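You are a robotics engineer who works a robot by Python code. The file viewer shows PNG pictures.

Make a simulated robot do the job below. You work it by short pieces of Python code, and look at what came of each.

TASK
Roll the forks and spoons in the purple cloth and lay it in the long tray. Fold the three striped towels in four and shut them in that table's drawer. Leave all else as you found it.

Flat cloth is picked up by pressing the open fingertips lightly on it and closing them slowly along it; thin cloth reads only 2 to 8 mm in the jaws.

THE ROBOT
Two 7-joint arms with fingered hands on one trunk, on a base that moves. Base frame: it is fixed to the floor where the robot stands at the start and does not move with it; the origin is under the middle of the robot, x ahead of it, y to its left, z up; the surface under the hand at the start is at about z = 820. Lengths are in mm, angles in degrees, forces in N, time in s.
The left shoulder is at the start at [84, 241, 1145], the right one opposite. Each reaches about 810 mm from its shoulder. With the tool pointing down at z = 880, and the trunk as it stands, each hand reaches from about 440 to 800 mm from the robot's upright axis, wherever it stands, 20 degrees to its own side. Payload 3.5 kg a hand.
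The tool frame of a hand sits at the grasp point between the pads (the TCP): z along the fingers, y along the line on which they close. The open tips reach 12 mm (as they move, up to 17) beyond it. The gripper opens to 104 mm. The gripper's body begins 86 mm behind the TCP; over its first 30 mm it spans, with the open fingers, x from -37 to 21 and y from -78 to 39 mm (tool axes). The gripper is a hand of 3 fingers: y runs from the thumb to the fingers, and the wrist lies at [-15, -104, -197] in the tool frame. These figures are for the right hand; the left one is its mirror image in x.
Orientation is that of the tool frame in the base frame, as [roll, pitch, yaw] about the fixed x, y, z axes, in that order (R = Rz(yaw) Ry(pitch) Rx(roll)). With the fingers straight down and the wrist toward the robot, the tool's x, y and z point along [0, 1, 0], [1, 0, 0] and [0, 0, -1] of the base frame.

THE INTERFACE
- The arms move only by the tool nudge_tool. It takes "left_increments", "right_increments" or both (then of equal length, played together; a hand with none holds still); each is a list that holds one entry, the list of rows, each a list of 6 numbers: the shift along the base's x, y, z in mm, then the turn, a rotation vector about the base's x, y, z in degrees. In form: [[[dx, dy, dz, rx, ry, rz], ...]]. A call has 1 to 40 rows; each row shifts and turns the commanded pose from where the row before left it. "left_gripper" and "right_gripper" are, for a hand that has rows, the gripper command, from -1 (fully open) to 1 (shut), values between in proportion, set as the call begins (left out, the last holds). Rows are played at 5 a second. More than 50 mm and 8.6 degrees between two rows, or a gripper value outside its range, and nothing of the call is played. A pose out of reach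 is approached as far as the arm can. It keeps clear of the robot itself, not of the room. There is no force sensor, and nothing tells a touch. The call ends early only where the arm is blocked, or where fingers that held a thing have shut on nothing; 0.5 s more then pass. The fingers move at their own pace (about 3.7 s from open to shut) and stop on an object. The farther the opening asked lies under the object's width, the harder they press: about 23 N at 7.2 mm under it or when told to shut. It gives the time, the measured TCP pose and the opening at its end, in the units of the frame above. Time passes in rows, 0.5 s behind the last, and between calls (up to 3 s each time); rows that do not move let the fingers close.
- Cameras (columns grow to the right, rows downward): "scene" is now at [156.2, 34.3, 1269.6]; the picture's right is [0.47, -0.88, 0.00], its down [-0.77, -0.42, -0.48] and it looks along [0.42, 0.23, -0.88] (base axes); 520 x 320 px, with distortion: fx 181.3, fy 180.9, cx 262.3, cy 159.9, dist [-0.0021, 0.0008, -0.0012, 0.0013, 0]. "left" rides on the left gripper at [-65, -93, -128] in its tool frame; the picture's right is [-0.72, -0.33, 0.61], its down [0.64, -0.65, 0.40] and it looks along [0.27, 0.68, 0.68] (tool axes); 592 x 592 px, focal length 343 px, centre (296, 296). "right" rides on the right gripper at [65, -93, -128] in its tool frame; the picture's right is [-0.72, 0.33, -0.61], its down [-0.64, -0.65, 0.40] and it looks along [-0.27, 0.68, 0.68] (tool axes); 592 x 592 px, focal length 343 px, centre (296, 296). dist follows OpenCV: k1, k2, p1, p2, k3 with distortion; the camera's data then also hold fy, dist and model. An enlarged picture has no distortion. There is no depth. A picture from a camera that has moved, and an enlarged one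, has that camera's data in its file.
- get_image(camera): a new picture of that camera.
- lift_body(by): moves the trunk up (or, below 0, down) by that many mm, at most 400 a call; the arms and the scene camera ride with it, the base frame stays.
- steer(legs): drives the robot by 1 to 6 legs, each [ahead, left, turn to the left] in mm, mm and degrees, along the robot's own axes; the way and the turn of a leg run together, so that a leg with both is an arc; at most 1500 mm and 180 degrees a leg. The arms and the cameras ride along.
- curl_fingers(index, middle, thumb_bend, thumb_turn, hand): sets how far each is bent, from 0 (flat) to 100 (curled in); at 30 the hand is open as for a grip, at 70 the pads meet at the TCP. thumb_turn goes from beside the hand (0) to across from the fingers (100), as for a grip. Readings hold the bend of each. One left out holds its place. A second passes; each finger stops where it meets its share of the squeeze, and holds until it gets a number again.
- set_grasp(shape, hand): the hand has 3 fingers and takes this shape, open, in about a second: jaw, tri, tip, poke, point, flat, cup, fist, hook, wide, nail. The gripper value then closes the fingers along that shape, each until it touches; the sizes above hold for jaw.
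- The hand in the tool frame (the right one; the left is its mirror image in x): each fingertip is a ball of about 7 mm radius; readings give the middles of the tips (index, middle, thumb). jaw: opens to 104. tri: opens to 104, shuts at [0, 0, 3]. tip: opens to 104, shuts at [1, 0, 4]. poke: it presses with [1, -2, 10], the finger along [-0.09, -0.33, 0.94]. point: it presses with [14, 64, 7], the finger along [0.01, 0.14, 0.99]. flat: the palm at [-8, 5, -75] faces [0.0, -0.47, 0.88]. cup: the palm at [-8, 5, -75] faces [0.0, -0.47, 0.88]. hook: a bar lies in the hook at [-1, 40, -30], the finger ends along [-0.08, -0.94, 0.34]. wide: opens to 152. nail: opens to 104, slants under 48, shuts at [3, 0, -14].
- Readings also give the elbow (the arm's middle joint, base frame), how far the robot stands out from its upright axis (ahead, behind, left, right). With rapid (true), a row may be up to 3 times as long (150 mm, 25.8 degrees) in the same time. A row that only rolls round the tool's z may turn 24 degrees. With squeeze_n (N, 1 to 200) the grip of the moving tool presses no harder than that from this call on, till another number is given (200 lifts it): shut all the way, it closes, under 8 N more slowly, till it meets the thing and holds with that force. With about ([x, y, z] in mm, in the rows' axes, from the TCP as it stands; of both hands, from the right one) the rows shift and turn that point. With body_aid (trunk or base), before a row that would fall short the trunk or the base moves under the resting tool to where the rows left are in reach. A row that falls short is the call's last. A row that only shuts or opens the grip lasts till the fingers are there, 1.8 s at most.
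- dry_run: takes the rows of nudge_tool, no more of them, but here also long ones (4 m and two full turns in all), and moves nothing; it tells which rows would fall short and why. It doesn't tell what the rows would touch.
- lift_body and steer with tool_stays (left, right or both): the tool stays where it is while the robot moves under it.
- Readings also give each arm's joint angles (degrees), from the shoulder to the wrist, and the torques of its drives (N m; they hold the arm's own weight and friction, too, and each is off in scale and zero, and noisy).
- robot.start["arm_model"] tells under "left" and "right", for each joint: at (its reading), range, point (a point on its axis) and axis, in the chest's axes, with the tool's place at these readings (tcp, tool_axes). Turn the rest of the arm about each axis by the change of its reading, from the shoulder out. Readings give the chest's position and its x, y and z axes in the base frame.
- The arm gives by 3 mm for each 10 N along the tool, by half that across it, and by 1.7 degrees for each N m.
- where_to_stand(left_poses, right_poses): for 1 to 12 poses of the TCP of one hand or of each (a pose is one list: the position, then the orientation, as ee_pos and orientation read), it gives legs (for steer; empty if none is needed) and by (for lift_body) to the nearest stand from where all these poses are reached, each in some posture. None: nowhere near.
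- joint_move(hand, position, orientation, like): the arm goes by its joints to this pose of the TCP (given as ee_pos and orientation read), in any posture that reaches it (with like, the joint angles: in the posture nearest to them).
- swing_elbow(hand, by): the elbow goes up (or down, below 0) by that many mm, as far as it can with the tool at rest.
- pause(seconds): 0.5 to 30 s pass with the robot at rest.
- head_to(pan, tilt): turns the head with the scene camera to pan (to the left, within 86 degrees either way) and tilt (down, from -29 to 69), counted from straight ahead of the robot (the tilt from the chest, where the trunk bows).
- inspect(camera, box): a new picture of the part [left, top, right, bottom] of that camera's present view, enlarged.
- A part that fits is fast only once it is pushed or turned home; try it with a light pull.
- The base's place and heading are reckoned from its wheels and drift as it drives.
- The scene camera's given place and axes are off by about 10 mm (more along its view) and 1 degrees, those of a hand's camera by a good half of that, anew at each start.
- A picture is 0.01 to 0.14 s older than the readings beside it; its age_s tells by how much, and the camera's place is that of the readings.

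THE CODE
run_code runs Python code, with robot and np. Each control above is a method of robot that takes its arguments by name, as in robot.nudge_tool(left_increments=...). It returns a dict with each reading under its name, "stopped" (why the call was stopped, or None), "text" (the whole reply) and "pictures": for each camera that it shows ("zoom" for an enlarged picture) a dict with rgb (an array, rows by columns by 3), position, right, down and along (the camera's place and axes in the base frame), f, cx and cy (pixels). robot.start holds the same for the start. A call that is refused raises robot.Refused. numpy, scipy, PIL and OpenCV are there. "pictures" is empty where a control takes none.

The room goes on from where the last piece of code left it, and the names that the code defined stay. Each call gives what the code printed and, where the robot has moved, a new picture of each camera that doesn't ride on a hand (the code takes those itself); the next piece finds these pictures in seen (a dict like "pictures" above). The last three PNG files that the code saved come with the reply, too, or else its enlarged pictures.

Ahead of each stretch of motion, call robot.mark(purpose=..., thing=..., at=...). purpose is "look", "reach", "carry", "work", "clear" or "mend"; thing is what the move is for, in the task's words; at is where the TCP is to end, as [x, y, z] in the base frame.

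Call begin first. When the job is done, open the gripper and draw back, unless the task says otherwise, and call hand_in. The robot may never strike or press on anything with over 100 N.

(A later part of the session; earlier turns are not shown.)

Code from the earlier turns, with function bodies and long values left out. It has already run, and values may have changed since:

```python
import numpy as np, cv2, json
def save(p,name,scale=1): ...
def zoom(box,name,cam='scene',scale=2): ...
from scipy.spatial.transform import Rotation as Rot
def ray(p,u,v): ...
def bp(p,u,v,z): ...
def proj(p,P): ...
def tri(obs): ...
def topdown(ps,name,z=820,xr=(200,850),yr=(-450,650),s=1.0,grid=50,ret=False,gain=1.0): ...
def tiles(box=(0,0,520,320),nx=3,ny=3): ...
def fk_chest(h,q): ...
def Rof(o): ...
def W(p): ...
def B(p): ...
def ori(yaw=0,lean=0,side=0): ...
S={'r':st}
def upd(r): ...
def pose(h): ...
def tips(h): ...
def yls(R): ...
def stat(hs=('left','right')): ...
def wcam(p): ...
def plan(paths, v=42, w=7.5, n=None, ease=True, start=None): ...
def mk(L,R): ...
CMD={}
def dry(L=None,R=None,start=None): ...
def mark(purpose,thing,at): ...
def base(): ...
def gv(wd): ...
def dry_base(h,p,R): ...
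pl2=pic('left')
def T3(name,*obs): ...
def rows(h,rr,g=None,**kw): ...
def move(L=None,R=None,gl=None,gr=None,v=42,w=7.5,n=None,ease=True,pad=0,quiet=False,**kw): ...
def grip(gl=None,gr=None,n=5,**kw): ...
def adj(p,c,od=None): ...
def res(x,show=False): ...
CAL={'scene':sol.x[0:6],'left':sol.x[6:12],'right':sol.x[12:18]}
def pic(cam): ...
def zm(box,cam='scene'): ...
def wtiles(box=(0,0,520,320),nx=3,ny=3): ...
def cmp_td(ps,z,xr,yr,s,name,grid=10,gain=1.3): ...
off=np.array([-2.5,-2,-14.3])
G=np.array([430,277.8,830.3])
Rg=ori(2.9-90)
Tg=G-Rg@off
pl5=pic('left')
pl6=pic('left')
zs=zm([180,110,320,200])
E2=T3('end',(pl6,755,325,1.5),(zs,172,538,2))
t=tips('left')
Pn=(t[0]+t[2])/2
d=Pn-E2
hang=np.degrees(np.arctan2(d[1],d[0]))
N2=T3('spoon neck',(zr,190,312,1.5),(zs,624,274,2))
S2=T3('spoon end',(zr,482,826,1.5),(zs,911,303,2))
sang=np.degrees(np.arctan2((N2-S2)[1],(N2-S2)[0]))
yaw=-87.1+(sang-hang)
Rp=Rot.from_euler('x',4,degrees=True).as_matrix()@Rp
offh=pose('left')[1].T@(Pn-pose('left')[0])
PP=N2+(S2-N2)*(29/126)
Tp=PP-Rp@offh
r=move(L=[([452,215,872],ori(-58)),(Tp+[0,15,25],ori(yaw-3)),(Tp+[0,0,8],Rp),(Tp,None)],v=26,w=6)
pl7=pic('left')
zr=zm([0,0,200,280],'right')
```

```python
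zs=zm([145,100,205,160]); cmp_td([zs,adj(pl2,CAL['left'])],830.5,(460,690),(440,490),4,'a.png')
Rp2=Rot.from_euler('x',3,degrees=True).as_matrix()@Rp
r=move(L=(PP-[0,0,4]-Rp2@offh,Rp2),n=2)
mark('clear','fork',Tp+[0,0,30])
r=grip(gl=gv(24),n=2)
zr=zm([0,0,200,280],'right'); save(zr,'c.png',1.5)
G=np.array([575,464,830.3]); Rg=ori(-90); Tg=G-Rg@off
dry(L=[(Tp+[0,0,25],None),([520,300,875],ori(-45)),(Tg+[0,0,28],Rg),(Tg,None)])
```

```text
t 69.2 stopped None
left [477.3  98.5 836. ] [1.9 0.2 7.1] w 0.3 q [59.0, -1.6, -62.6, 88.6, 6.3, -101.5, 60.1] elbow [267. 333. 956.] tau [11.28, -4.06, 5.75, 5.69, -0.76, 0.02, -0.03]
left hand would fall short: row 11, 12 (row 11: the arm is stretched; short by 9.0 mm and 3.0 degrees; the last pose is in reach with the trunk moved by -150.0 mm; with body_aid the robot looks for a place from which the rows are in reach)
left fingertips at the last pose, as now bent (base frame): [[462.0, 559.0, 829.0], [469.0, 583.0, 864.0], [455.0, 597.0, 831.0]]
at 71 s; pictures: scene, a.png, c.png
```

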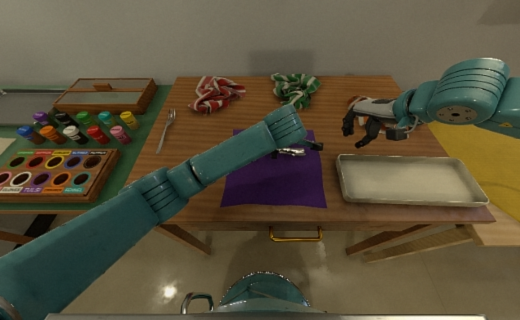

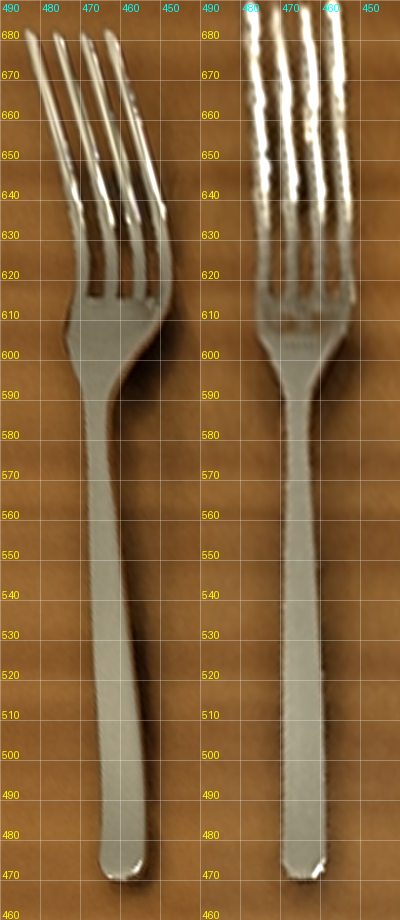

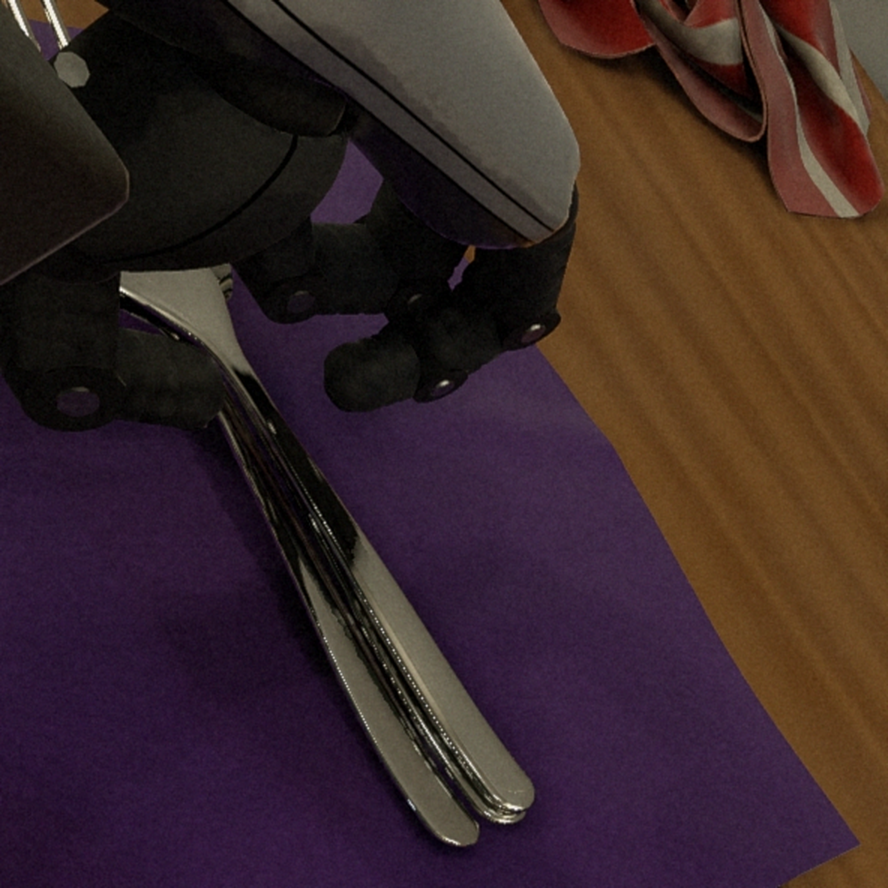

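```python
G=np.array([572,465.7,830.0]); Rg=Rot.from_euler('y',-8,degrees=True).as_matrix()@ori(-89.3); Tg=G-Rg@off
p0=CMD['left'][0]
path=[(p0+[-6,0,5],None),(p0+[-8,5,35],None),([510,300,885],ori(-45)),(Tg+[0,0,28],Rg),(Tg,None)]
t=dry(L=path,start=CMD)
if 'every row' in t:
    mark('reach','fork',Tg)
    r=move(L=path,v=36); print(tips('left'))
    pl5=pic('left'); save(pl5,'a.png',1.5)
    r=grip(gl=1,n=1,squeeze_n=8); stat(['left']); print(r['left_fingertips'],r['left_bend'],tips('left'))
    pl5=pic('left'); save(pl5,'a.png',1.5)
    zs=zm([220,115,330,185]); save(zs,'b.png',2)
    zr=zm([0,0,200,280],'right'); save(zr,'c.png',1.5)
```

```text
every row is in reach
left fingertips at the last pose, as now bent (base frame): [[459.0, 561.0, 829.0], [461.0, 584.0, 865.0], [451.0, 599.0, 831.0]]
t 74.3 stopped None
left [575.9 463.4 816.4] [-89.2   0.4   8. ] w 23.8 q [78.0, 27.4, -40.8, 21.3, 86.0, -86.2, -107.6] elbow [ 298.  489. 1060.] tau [13.57, 2.95, 2.85, 4.8, 0.56, -0.16, 0.09]
[[571.30988466 444.54609871 828.77434751]
 [578.00633814 467.7916527  864.03951064]
 [572.23746676 483.67850589 830.73503618]]
t 76.2 stopped None
left [575.9 463.7 816.2] [-89.1   0.3   8. ] w 2.6 q [77.9, 27.5, -40.9, 21.5, 85.9, -86.2, -107.4] elbow [ 298.  489. 1060.] tau [14.09, 2.48, 3.3, 4.65, 0.7, -0.23, 0.05]
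[[-3.4, 5.1, -14.0], [8.8, -2.4, -52.0], [-2.6, -12.1, -15.7]] [76.0, 97.0, 100.0, 100.0] [[570.71044409 458.61343599 829.61681792]
 [577.3869073  466.41813198 868.90551298]
 [571.00822919 475.82890259 831.32240691]]
at 76 s; pictures: scene, a.png, b.png, c.png
```

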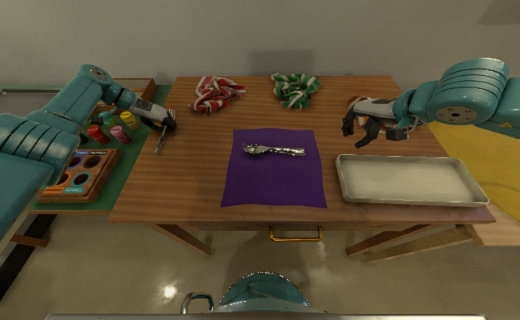

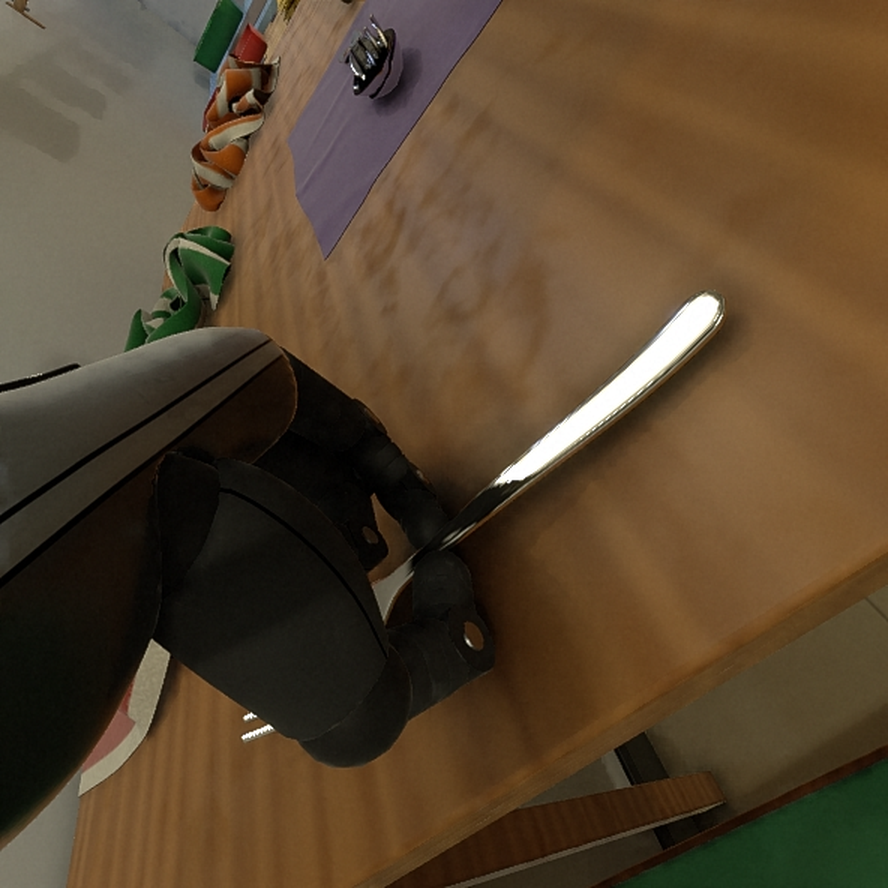

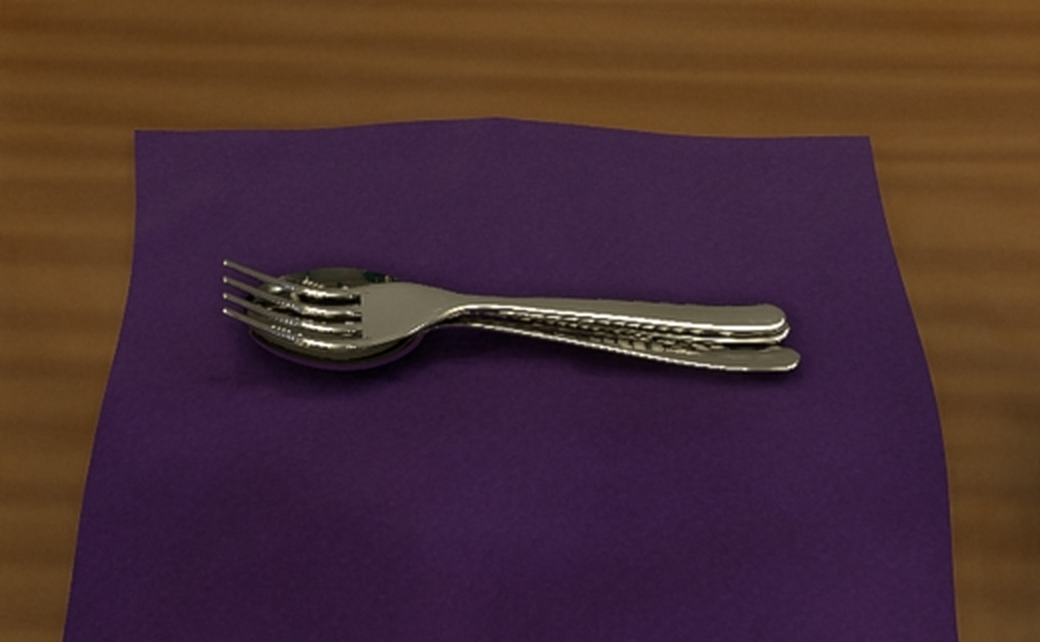

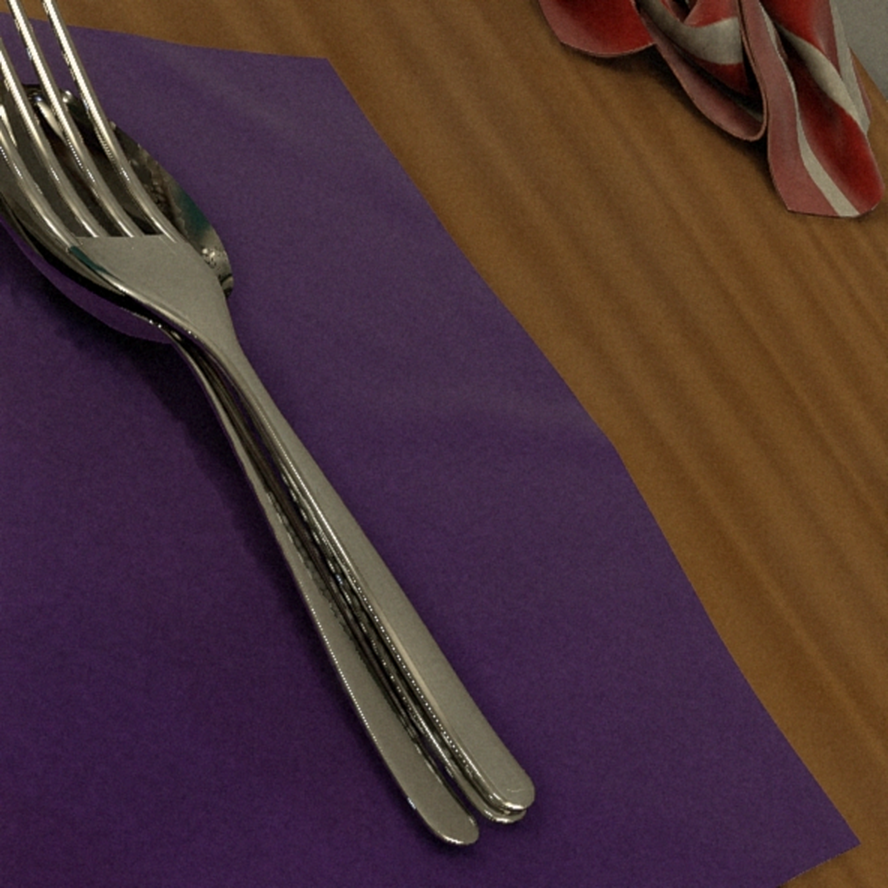

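```python
N3=T3('fork neck',(zr,245,370,1.5),(zs,472,305,2)); S3=T3('fork end',(zr,523,803,1.5),(zs,784,317,2)); T3('tine',(zs,225,263,2),(pl5,341,60,1.5))
mark('carry','fork',[476,98,845])
r=move(L=(Tg+[-12,-5,45],None),v=11); print(r['left_fingertips'])
pl6=pic('left'); save(pl6,'a.png',1.5)
zs=zm([125,95,205,165]); save(zs,'b.png',2)
```

```text
fork neck [477.4 106.3 840.9] [0.2, 0.2]
fork end [480.9  -2.9 827. ] [0.5, 0.5]
tine [485.6 188.6 859.6] [3.5, 3.5]
t 77.8 stopped None
left [564.1 459.4 861.2] [-89.1   0.3   7.9] w 2.6 q [73.3, 35.1, -38.5, 43.8, 87.4, -89.8, -93.2] elbow [ 273.  527. 1048.] tau [14.0, 2.92, 5.1, 4.48, 0.63, -0.08, -0.03]
[[-3.4, 5.1, -14.0], [8.3, -1.8, -58.2], [-2.6, -12.1, -15.7]]
at 78 s; pictures: scene, a.png, b.png
```

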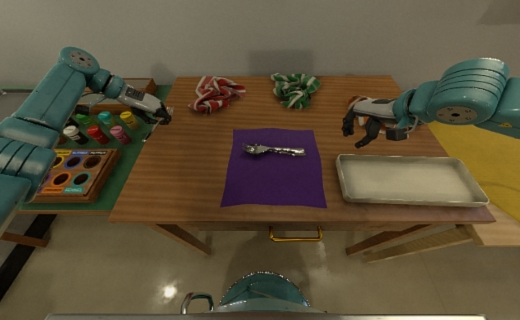

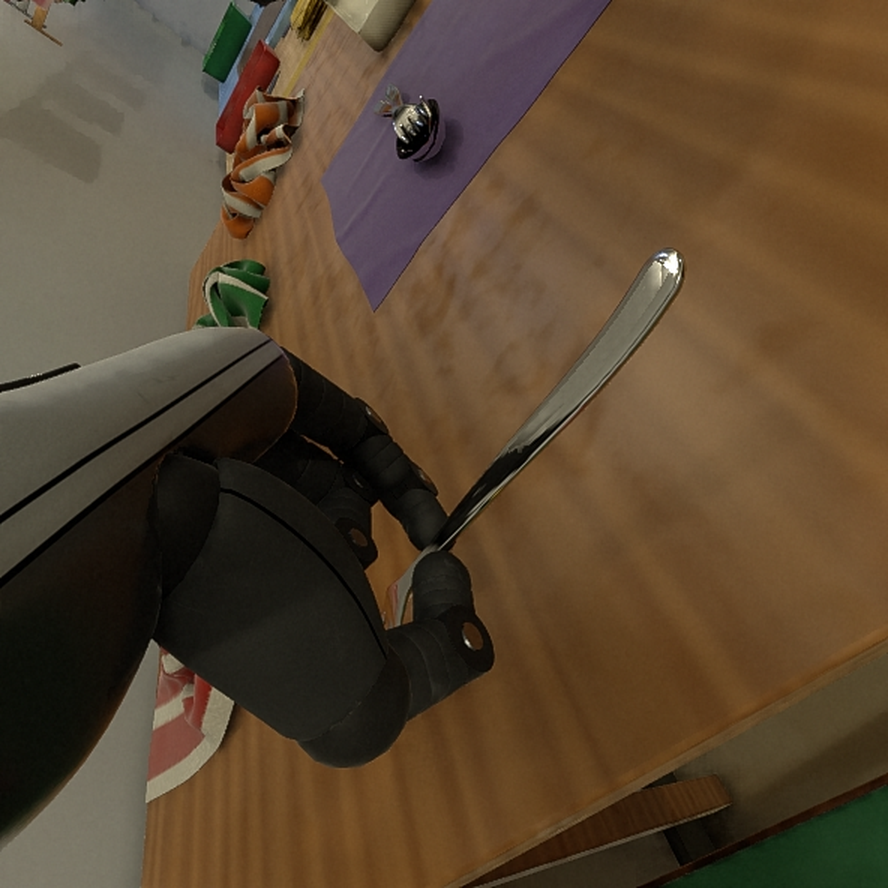

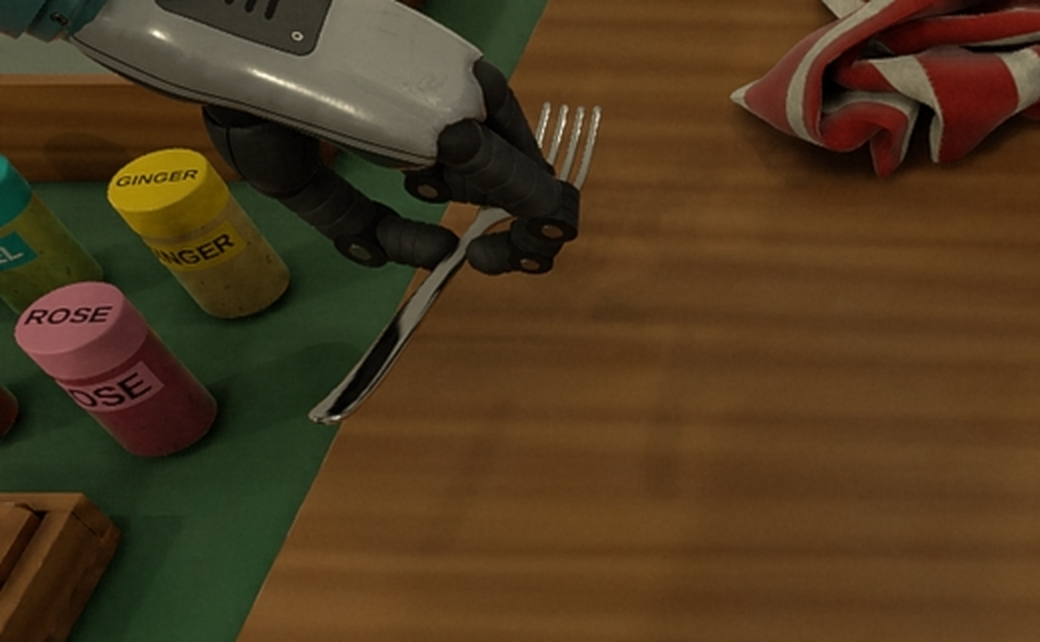

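```python
E2=T3('end',(pl6,672,252,1.5),(zs,322,421,2)); t=tips('left'); Pn=(t[0]+t[2])/2; d=Pn-E2; print(Pn,d)
hang=np.degrees(np.arctan2(d[1],d[0])); slope=np.degrees(np.arcsin(d[2]/np.linalg.norm(d))); print(hang,slope)
p0,R0=CMD['left']
offh=pose('left')[1].T@(Pn-pose('left')[0])
Rp=Rot.from_euler('x',6-slope,degrees=True).as_matrix()@Rot.from_euler('z',91.5-hang,degrees=True).as_matrix()@R0; print(yls(Rp))
PP=np.array([477.7,96,849.]); Tp=PP-Rp@offh
Rm=Rot.from_euler('z',-40,degrees=True).as_matrix()@Rp
path=[([520,330,890],Rot.from_euler('z',35,degrees=True).as_matrix()@R0),(Tp+[2,35,42],Rot.from_euler('z',-5,degrees=True).as_matrix()@Rp),(Tp+[0,0,12],Rp),(Tp,None)]
t=dry(L=path,start=CMD)
if 'every row' in t:
    r=move(L=path,v=28,w=6); print(r['left_fingertips'])
    pl7=pic('left'); save(pl7,'a.png',1.5)
    zr=zm([0,0,200,280],'right'); save(zr,'c.png',1.5)
```

```text
end [465.3 466.2 894.9] [0.4, 0.4]
[559.04113345 462.93895907 875.47837831] [ 93.754122    -3.28447987 -19.41167792]
-2.0064174207694814 -11.690759436814348
[ 4.   1.4 25.6]
every row is in reach
left fingertips at the last pose, as now bent (base frame): [[454.0, 202.0, 848.0], [447.0, 193.0, 893.0], [436.0, 198.0, 850.0]]
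t 82.1 stopped None
left [480.8 105.8 837.6] [ 4.1  1.4 25.6] w 2.6 q [71.6, -8.8, -78.9, 72.8, 13.9, -108.2, 63.7] elbow [ 293.  293. 1009.] tau [10.65, -3.63, 6.45, 3.83, -0.65, -0.05, 0.08]
[[-3.4, 5.1, -14.0], [8.3, -1.8, -58.2], [-2.6, -11.1, -16.1]]
at 82 s; pictures: scene, a.png, c.png
```

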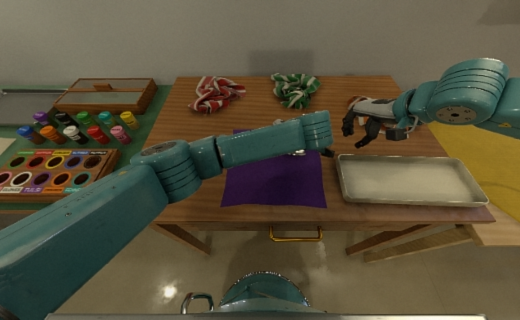

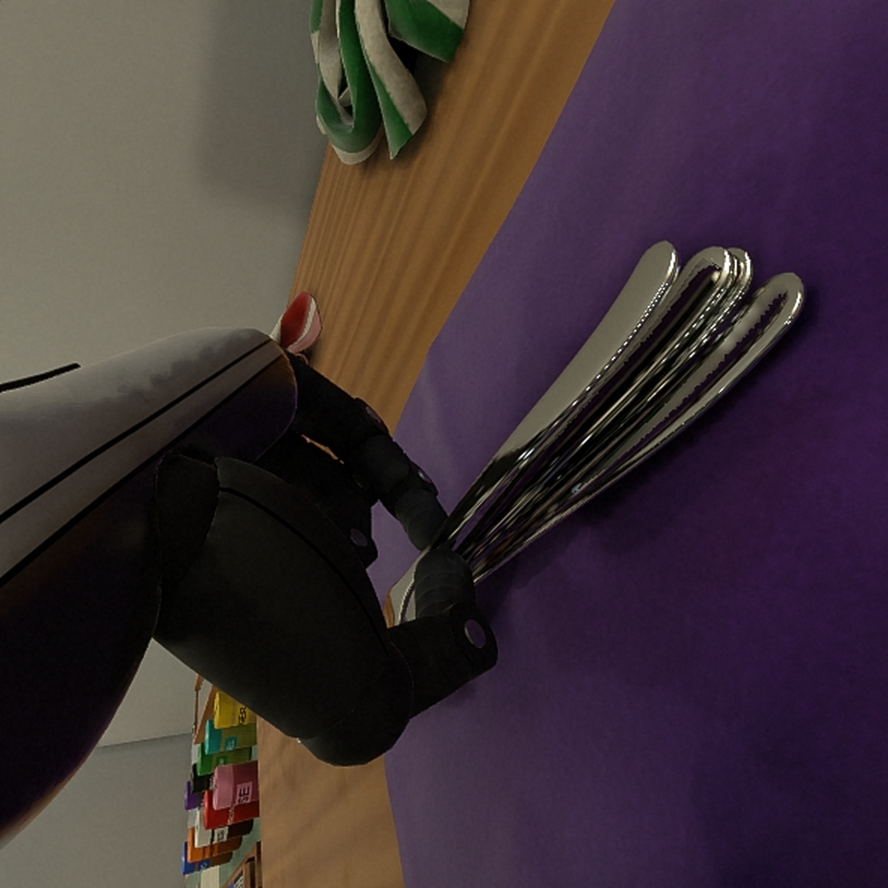

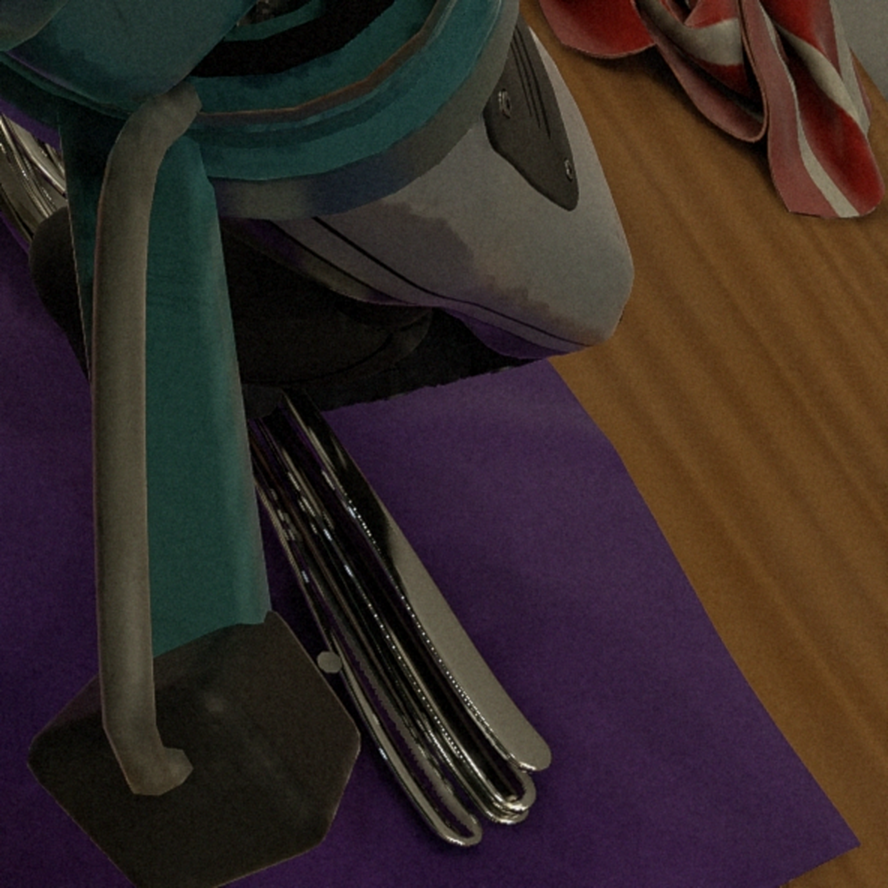

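```python
mark('clear','fork',[520,205,885])
r=grip(gl=gv(26),n=2)
p0=CMD['left'][0]
r=move(L=[(p0+[-4,-8,16],None),(p0+[0,-5,50],ori(2,2,15)),([530,205,890],ori(0,2))],R=[([460,-100,920],ori(15)),([500,-60,905],ori(6)),([535,-22,880],ori(0,2))],v=32)
r=upd(robot.set_grasp(shape='jaw',hand='left'))
pl7=pic('left'); save(pl7,'a.png',1.5)
pr7=pic('right'); save(pr7,'b.png',1.5)
zs=zm([215,110,335,210]); topdown([zs],'c.png',z=822,xr=(280,620),yr=(-100,280),s=2,gain=1.4)
```

```text
t 85.7 stopped None
left [530.3 205.7 890. ] [-0.  2. -0.] w 25.8 q [74.8, 24.3, -68.8, 99.9, 32.4, -87.5, 65.5] elbow [ 296.  467. 1031.] tau [11.91, -0.92, 8.72, 3.12, -0.57, 0.21, 0.1]
right [534.8 -20.7 879.8] [ 0.2  2.  -0.1] w 28.1 q [89.5, 37.8, -89.5, 103.1, -136.7, 71.5, -107.4] elbow [ 282. -276. 1097.] tau [12.95, 1.53, 7.02, 1.32, -0.57, -0.48, 0.02]
at 88 s; pictures: scene, a.png, b.png, c.png
```

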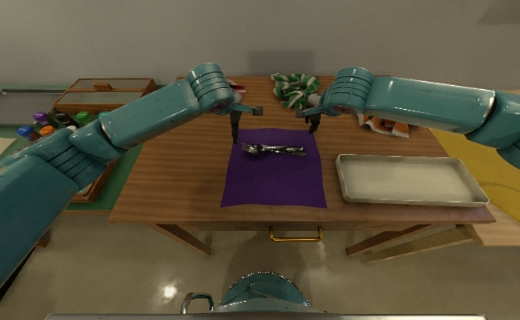

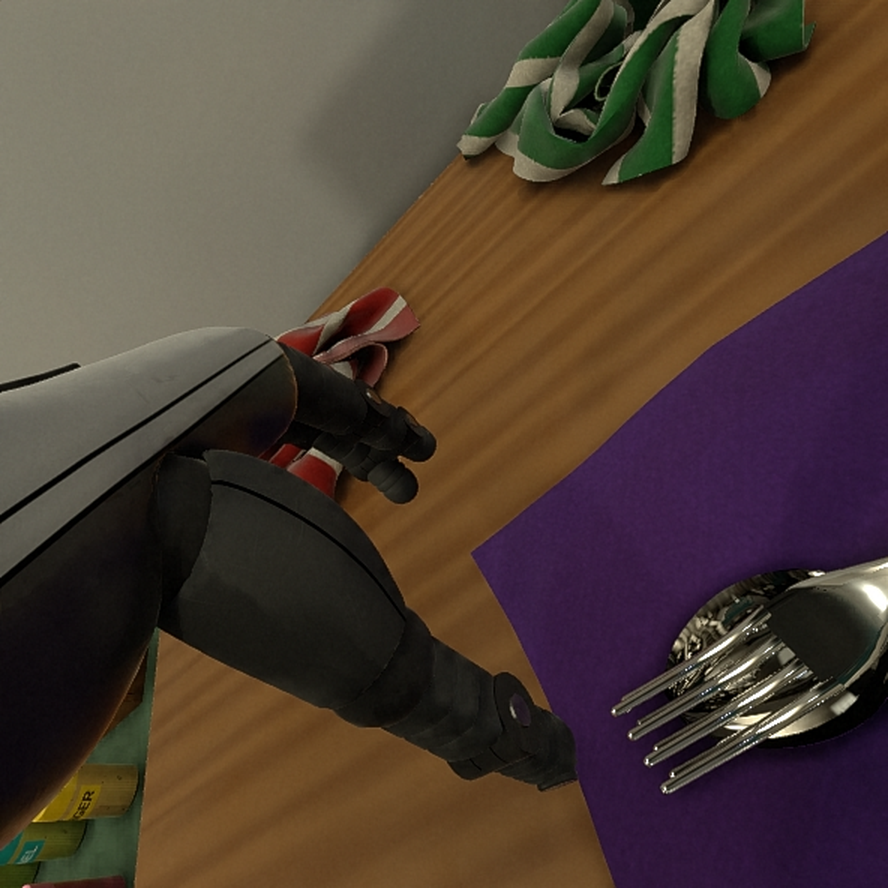

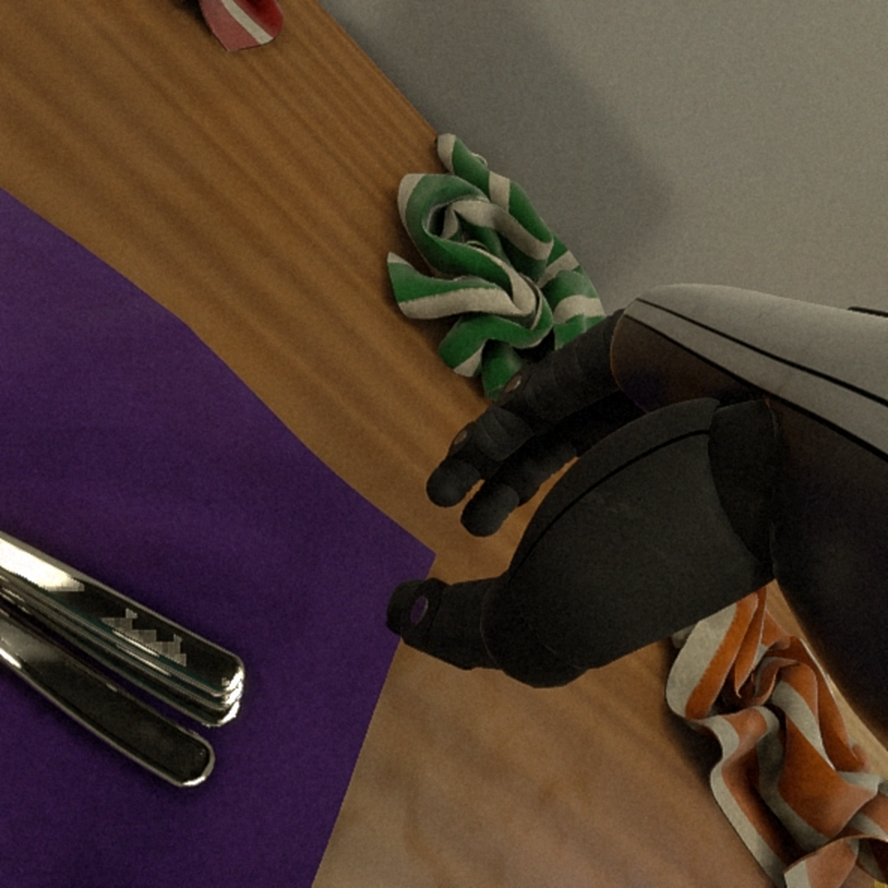

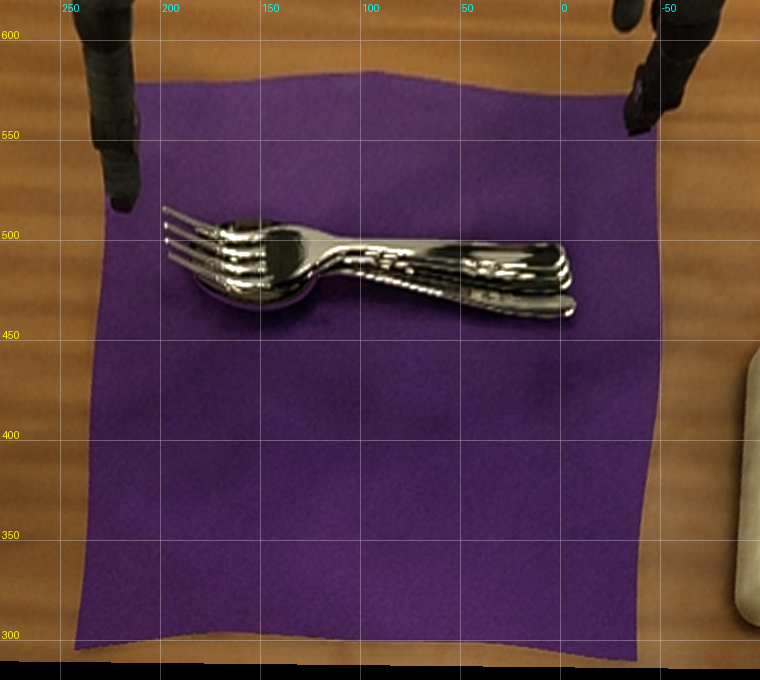

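```python
mark('reach','purple cloth',[554,211,830])
r=move(L=[([554.5,211,846],ori(0,2))],R=[([548.5,-28,846],ori(0,2))],gl=gv(28),gr=gv(28),n=11,quiet=True)
r=move(L=[([554.5,211,830],None)],R=[([548.5,-28,830],None)],n=4); print(tips('left'),tips('right'))
r=grip(gl=1,gr=1,n=3,squeeze_n=20); stat(); print(r['left_fingertips'],r['right_fingertips'])
zl=zm([200,270,420,490],'left'); save(zl,'a.png',1.2)
zr=zm([172,270,392,490],'right'); save(zr,'b.png',1.2)
zs=zm([215,110,335,210]); save(zs,'c.png',2)
```

```text
t 91.9 stopped None
left [554.6 210.9 832.7] [-0.   1.9 -0. ] w 29.3 q [70.4, 22.6, -70.6, 89.9, 28.1, -77.5, 63.3] elbow [ 289.  457. 1009.] tau [11.01, -0.52, 6.35, 2.84, -0.16, -0.04, -0.06]
right [548.7 -26.5 833.2] [ 0.3  2.1 -0. ] w 28.4 q [85.9, 36.1, -92.7, 96.4, -140.5, 64.5, -107.1] elbow [ 283. -268. 1079.] tau [11.03, 0.92, 5.1, 0.9, -0.13, -0.27, -0.04]
[[575.33785018 204.36945022 828.8854707 ]
 [576.10425518 221.56945022 829.91144506]
 [532.21181311 210.36945022 828.95565784]] [[569.55928614 -20.70428411 830.06480841]
 [569.64358601 -37.50407301 830.16474124]
 [527.40077744 -27.52511804 829.11804093]]
t 94.4 stopped None
left [553.9 210.7 832.6] [-0.1  1.9 -0.1] w 0.0 q [70.3, 22.7, -70.6, 90.2, 28.1, -77.5, 63.4] elbow [ 289.  458. 1009.] tau [10.9, 0.93, 6.59, 2.43, -0.65, -0.05, -0.01]
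right [548.2 -26.5 833.1] [ 0.3  2.1 -0. ] w 0.0 q [85.9, 36.2, -92.7, 96.5, -140.7, 64.5, -107.0] elbow [ 283. -268. 1079.] tau [10.85, 1.63, 5.3, 0.66, -0.31, -0.39, -0.02]
[[-7.6, 2.5, 4.7], [9.9, -1.4, 3.2], [0.3, -3.3, 3.5]] [[7.4, -0.2, 3.4], [-9.0, -1.2, 4.1], [0.5, -5.3, 2.9]]
at 94 s; pictures: scene, a.png, b.png, c.png
```

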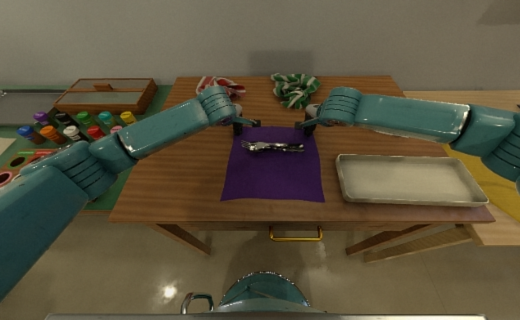

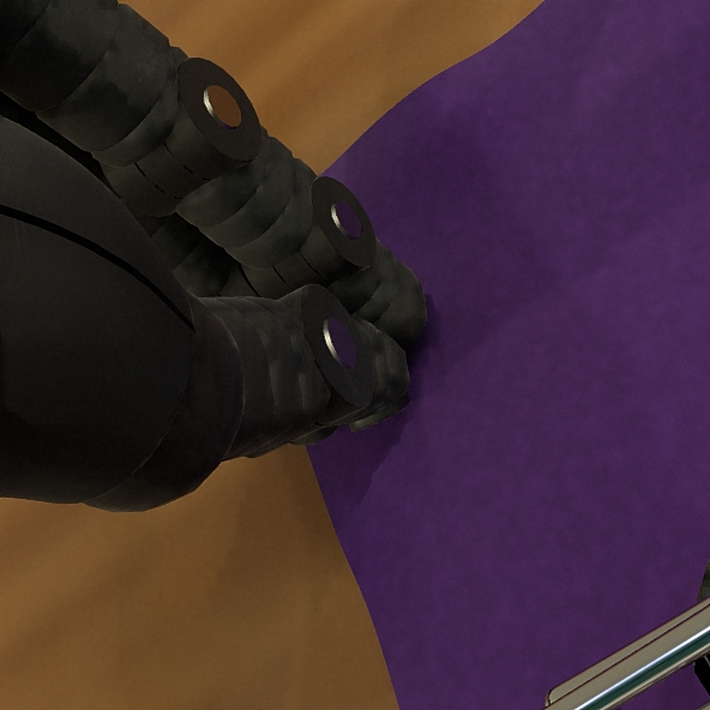

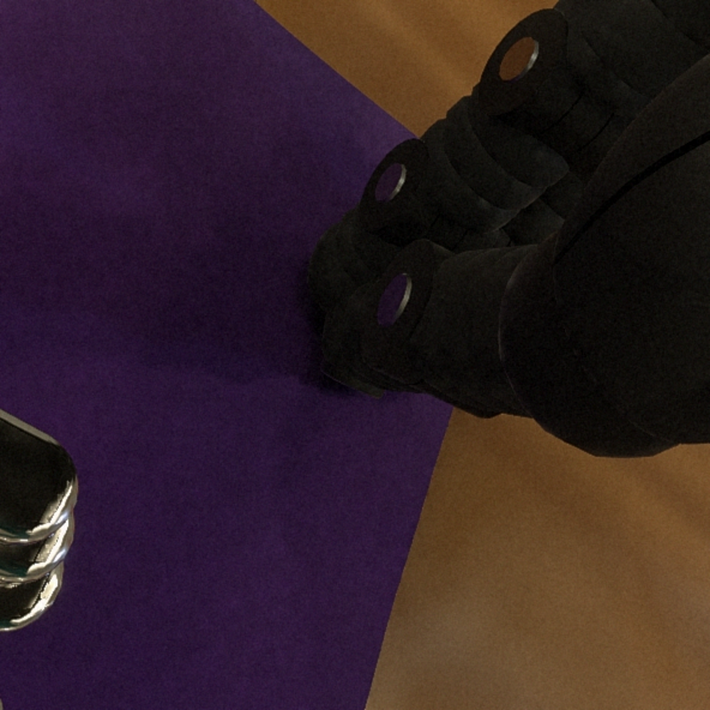

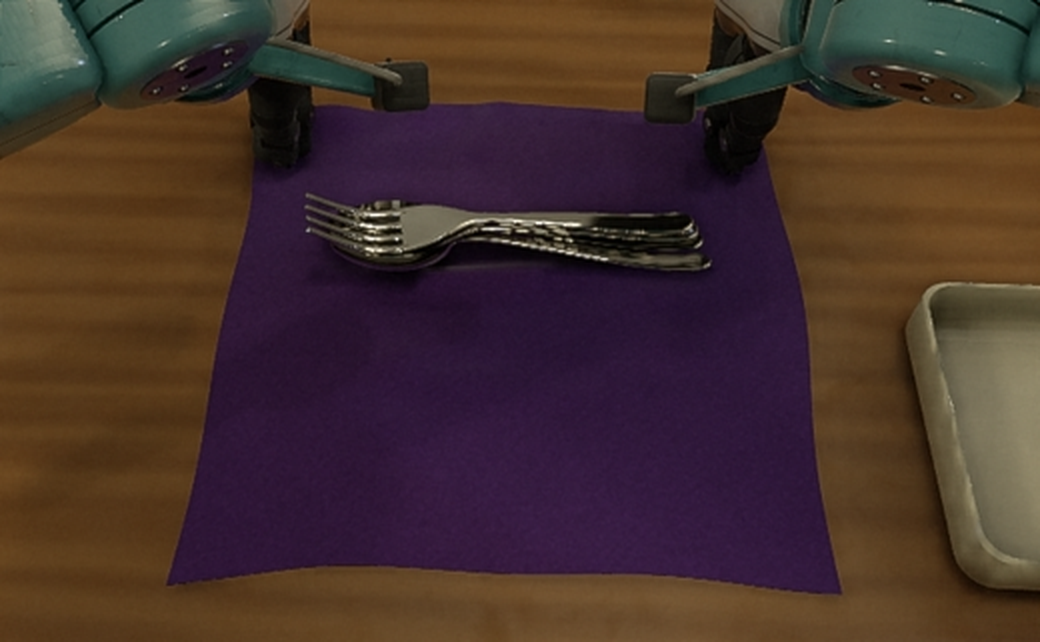

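```python
print(bp(zs,500/2,102/2,822),bp(zs,330/2,106/2,822),bp(zs,660/2,112/2,822))
mark('mend','purple cloth',[563,211,830])
r=move(L=[([556,211,839],None),([563,211,839],ori(0,-1.5))],R=[([550,-28,839],None),([557,-28,839],ori(0,-1.5))],gl=gv(38),gr=gv(38),n=3,pad=3,quiet=True)
r=move(L=[([563,211,829.5],None)],R=[([557,-28,829.5],None)],n=3); print(tips('left'),tips('right'))
zl=zm([200,250,440,490],'left'); save(zl,'a.png',1.0)
r=move(L=[([552,211,829.5],None)],R=[([546,-28,829.5],None)],gl=gv(16),gr=gv(16),n=4,ease=False); print(tips('left'),tips('right'))
zl=zm([200,250,440,490],'left'); save(zl,'b.png',1.0)
zr=zm([152,250,392,490],'right'); save(zr,'c.png',1.0)
```

```text
[594.02445557  94.28169747 822.        ] [592.22512873 189.08598161 822.        ] [584.99939322   6.01693822 822.        ]
t 96.6 stopped None
left [563.6 211.4 833. ] [ 0.  -1.3  0.1] w 37.7 q [71.7, 20.6, -69.4, 84.6, 32.0, -77.4, 59.5] elbow [ 295.  448. 1015.] tau [10.15, -1.0, 5.63, 2.63, 0.04, -0.02, 0.04]
right [558.1 -26.6 833.1] [ 0.2 -1.3  0. ] w 37.7 q [87.0, 33.9, -92.2, 90.9, -134.5, 64.0, -111.9] elbow [ 289. -258. 1083.] tau [10.31, 0.94, 4.75, 1.09, -0.09, -0.31, 0.02]
[[589.14938445 205.18715636 828.8093162 ]
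 [589.45611344 222.48661843 829.13262651]
 [536.56746067 212.38471362 830.21518271]] [[583.55947706 -20.71274314 828.62020808]
 [582.61838348 -37.51613054 828.64289542]
 [532.20792529 -26.99203176 830.3861826 ]]
t 97.9 stopped None
left [552.3 211.8 830.5] [ 0.  -1.5  0.1] w 13.6 q [70.7, 21.7, -69.4, 87.8, 31.5, -78.8, 60.9] elbow [ 291.  454. 1011.] tau [11.97, -0.43, 7.08, 2.92, -0.25, -0.02, -0.07]
right [546.6 -26.7 832.1] [ 0.2 -1.4 -0. ] w 18.6 q [86.7, 35.3, -92.4, 94.2, -135.5, 65.1, -110.1] elbow [ 285. -265. 1082.] tau [11.42, 1.4, 5.38, 1.04, -0.04, -0.07, -0.1]
[[560.5164669  205.31586398 829.07180006]
 [561.79769756 222.71711819 828.36837973]
 [552.23190625 210.50796995 833.59928175]] [[559.16727353 -20.01179391 828.39072627]
 [558.22831547 -37.41517751 828.41515845]
 [532.23413715 -27.10585132 830.44997717]]
at 98 s; pictures: scene, a.png, b.png, c.png
```

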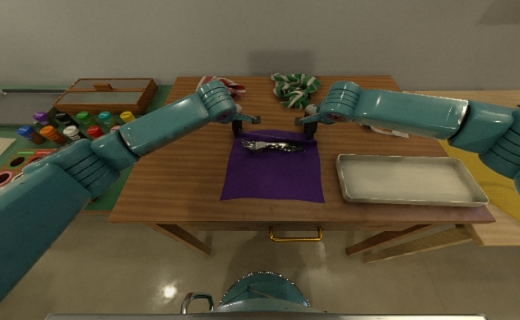

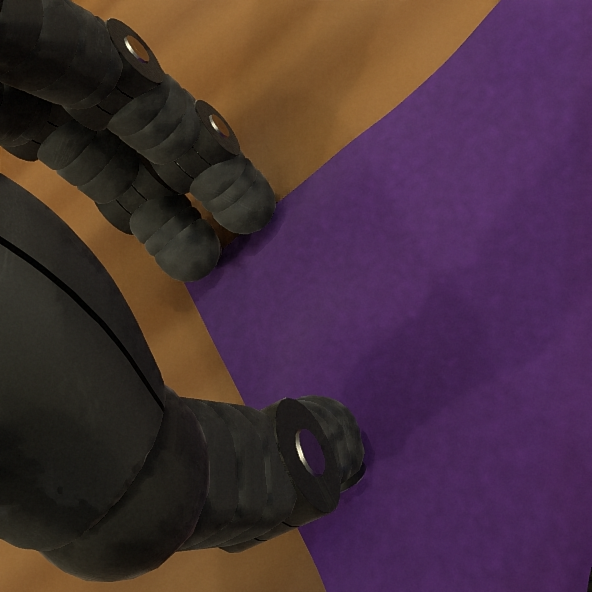

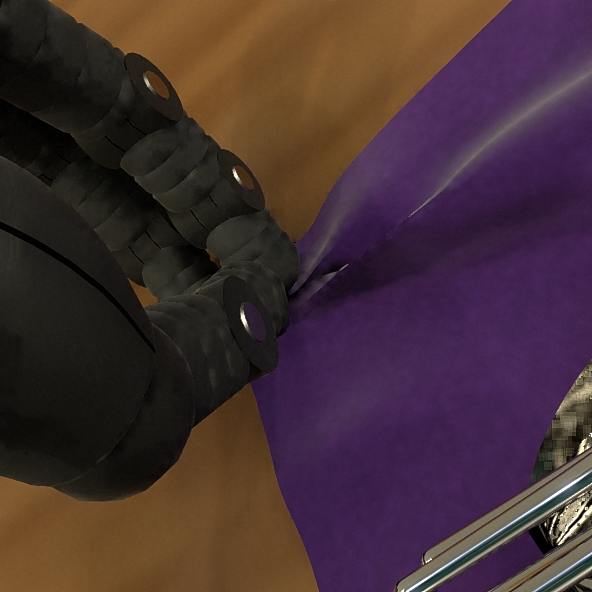

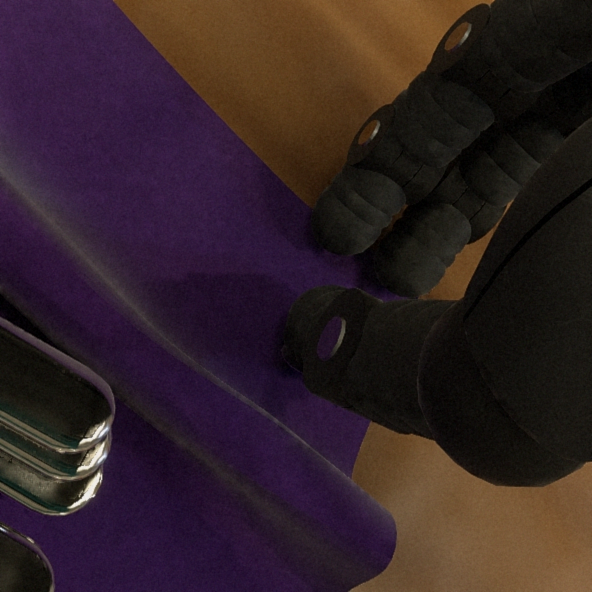

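```python
print(S['r']['left_fingertips'],S['r']['left_bend'],S['r']['right_fingertips'],S['r']['right_bend'])
zs=zm([222,112,332,180]); save(zs,'a.png',2)
save(pic('left'),'b.png',1.5); save(pic('right'),'c.png',1.5)
```

```text
[[-6.5, 8.3, 1.2], [10.9, 9.6, 1.9], [-1.3, -0.1, -3.1]] [71.0, 70.0, 66.0, 100.0] [[6.6, 12.7, 3.4], [-10.8, 11.7, 3.4], [-0.4, -14.3, 2.0]] [67.0, 66.0, 62.0, 100.0]
at 99 s; pictures: a.png, b.png, c.png
```

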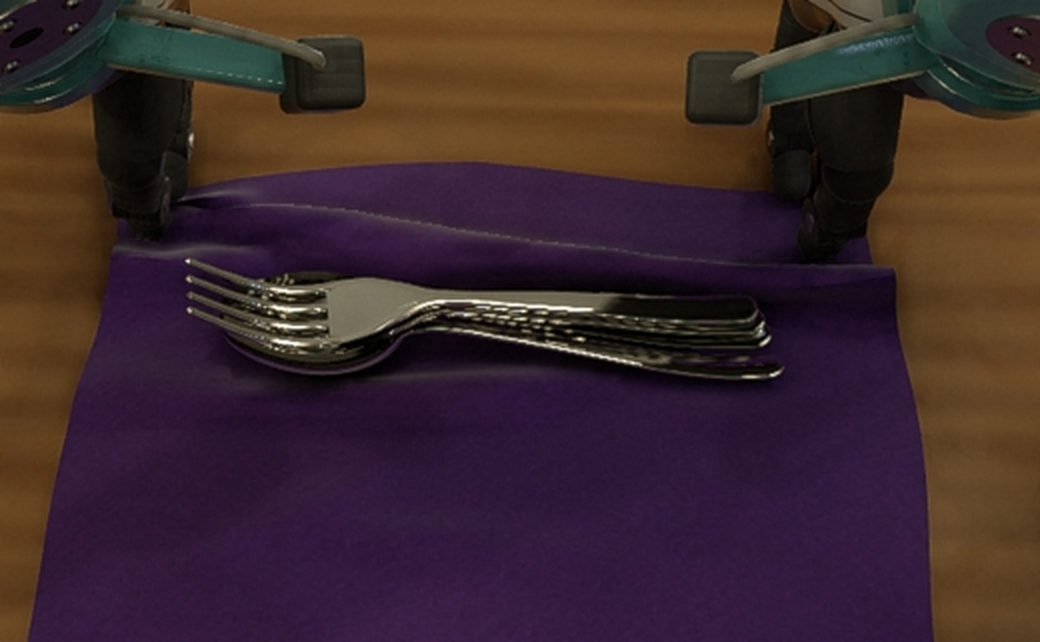

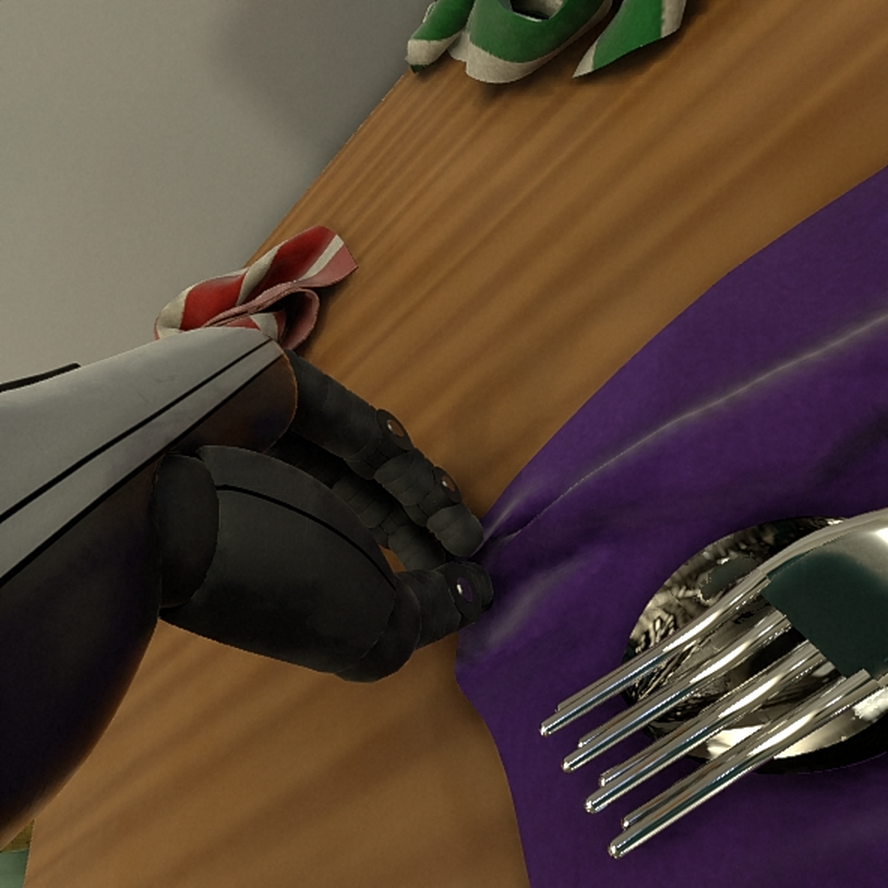

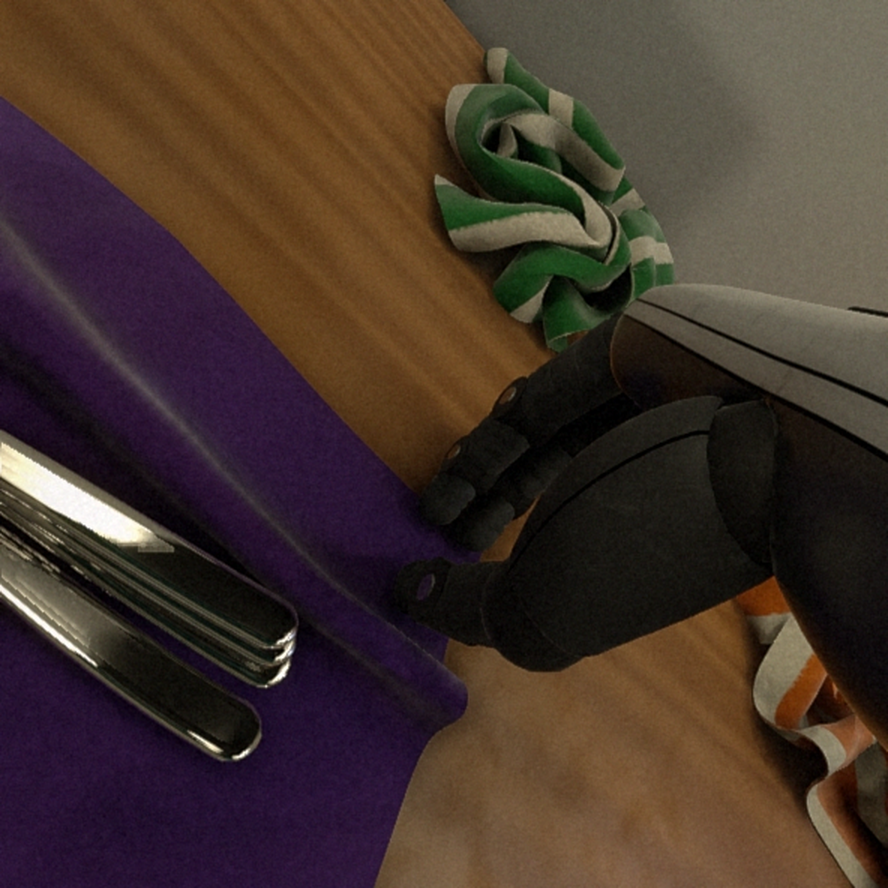

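```python
r=move(R=[([534,-28,829.5],ori(0,-1.5))],gr=gv(38),n=4,ease=False,quiet=True)
r=move(R=[([534,-28,828.5],ori(0,0.6))],n=1); print(tips('right'))
zr=zm([152,250,392,490],'right'); save(zr,'a.png',1.0)
r=move(L=[([552,211,829.5],ori(0,-0.5))],R=[([548,-28,829],None)],gl=1,gr=1,n=7,ease=False,pad=2); print(r['left_fingertips'],r['right_fingertips'])
zl=zm([200,250,440,490],'left'); save(zl,'b.png',1.0)
zr=zm([152,250,392,490],'right'); save(zr,'c.png',1.0)
```

```text
t 100.6 stopped None
right [533.5 -26.4 832.8] [0.3 0.6 0.1] w 37.4 q [85.9, 37.3, -92.7, 99.3, -139.6, 66.2, -106.3] elbow [ 279. -274. 1080.] tau [9.31, 1.51, 3.93, 0.14, 0.07, -0.05, -0.09]
[[561.04774691 -21.20222676 827.69700458]
 [559.91381808 -37.21130401 829.3564174 ]
 [507.16087947 -27.28695638 829.12234066]]
t 102.9 stopped None
left [551.8 211.2 831.4] [-0.  -0.5 -0.2] w 3.8 q [70.4, 22.0, -69.5, 88.7, 30.5, -78.4, 61.6] elbow [ 290.  455. 1010.] tau [11.1, 0.66, 6.53, 2.74, -0.41, -0.1, -0.05]
right [547.3 -26.5 833.5] [0.3 0.6 0.1] w 0.0 q [86.3, 35.9, -92.4, 95.6, -138.3, 64.7, -108.4] elbow [ 284. -268. 1081.] tau [9.7, 1.47, 4.39, -0.02, -0.23, 0.1, -0.09]
[[-3.8, 7.6, 2.6], [11.1, 5.5, 2.5], [1.8, -0.8, -0.8]] [[5.4, 1.1, 3.6], [-11.0, 0.1, 4.1], [0.6, -10.1, 3.6]]
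at 103 s; pictures: scene, a.png, b.png, c.png
```

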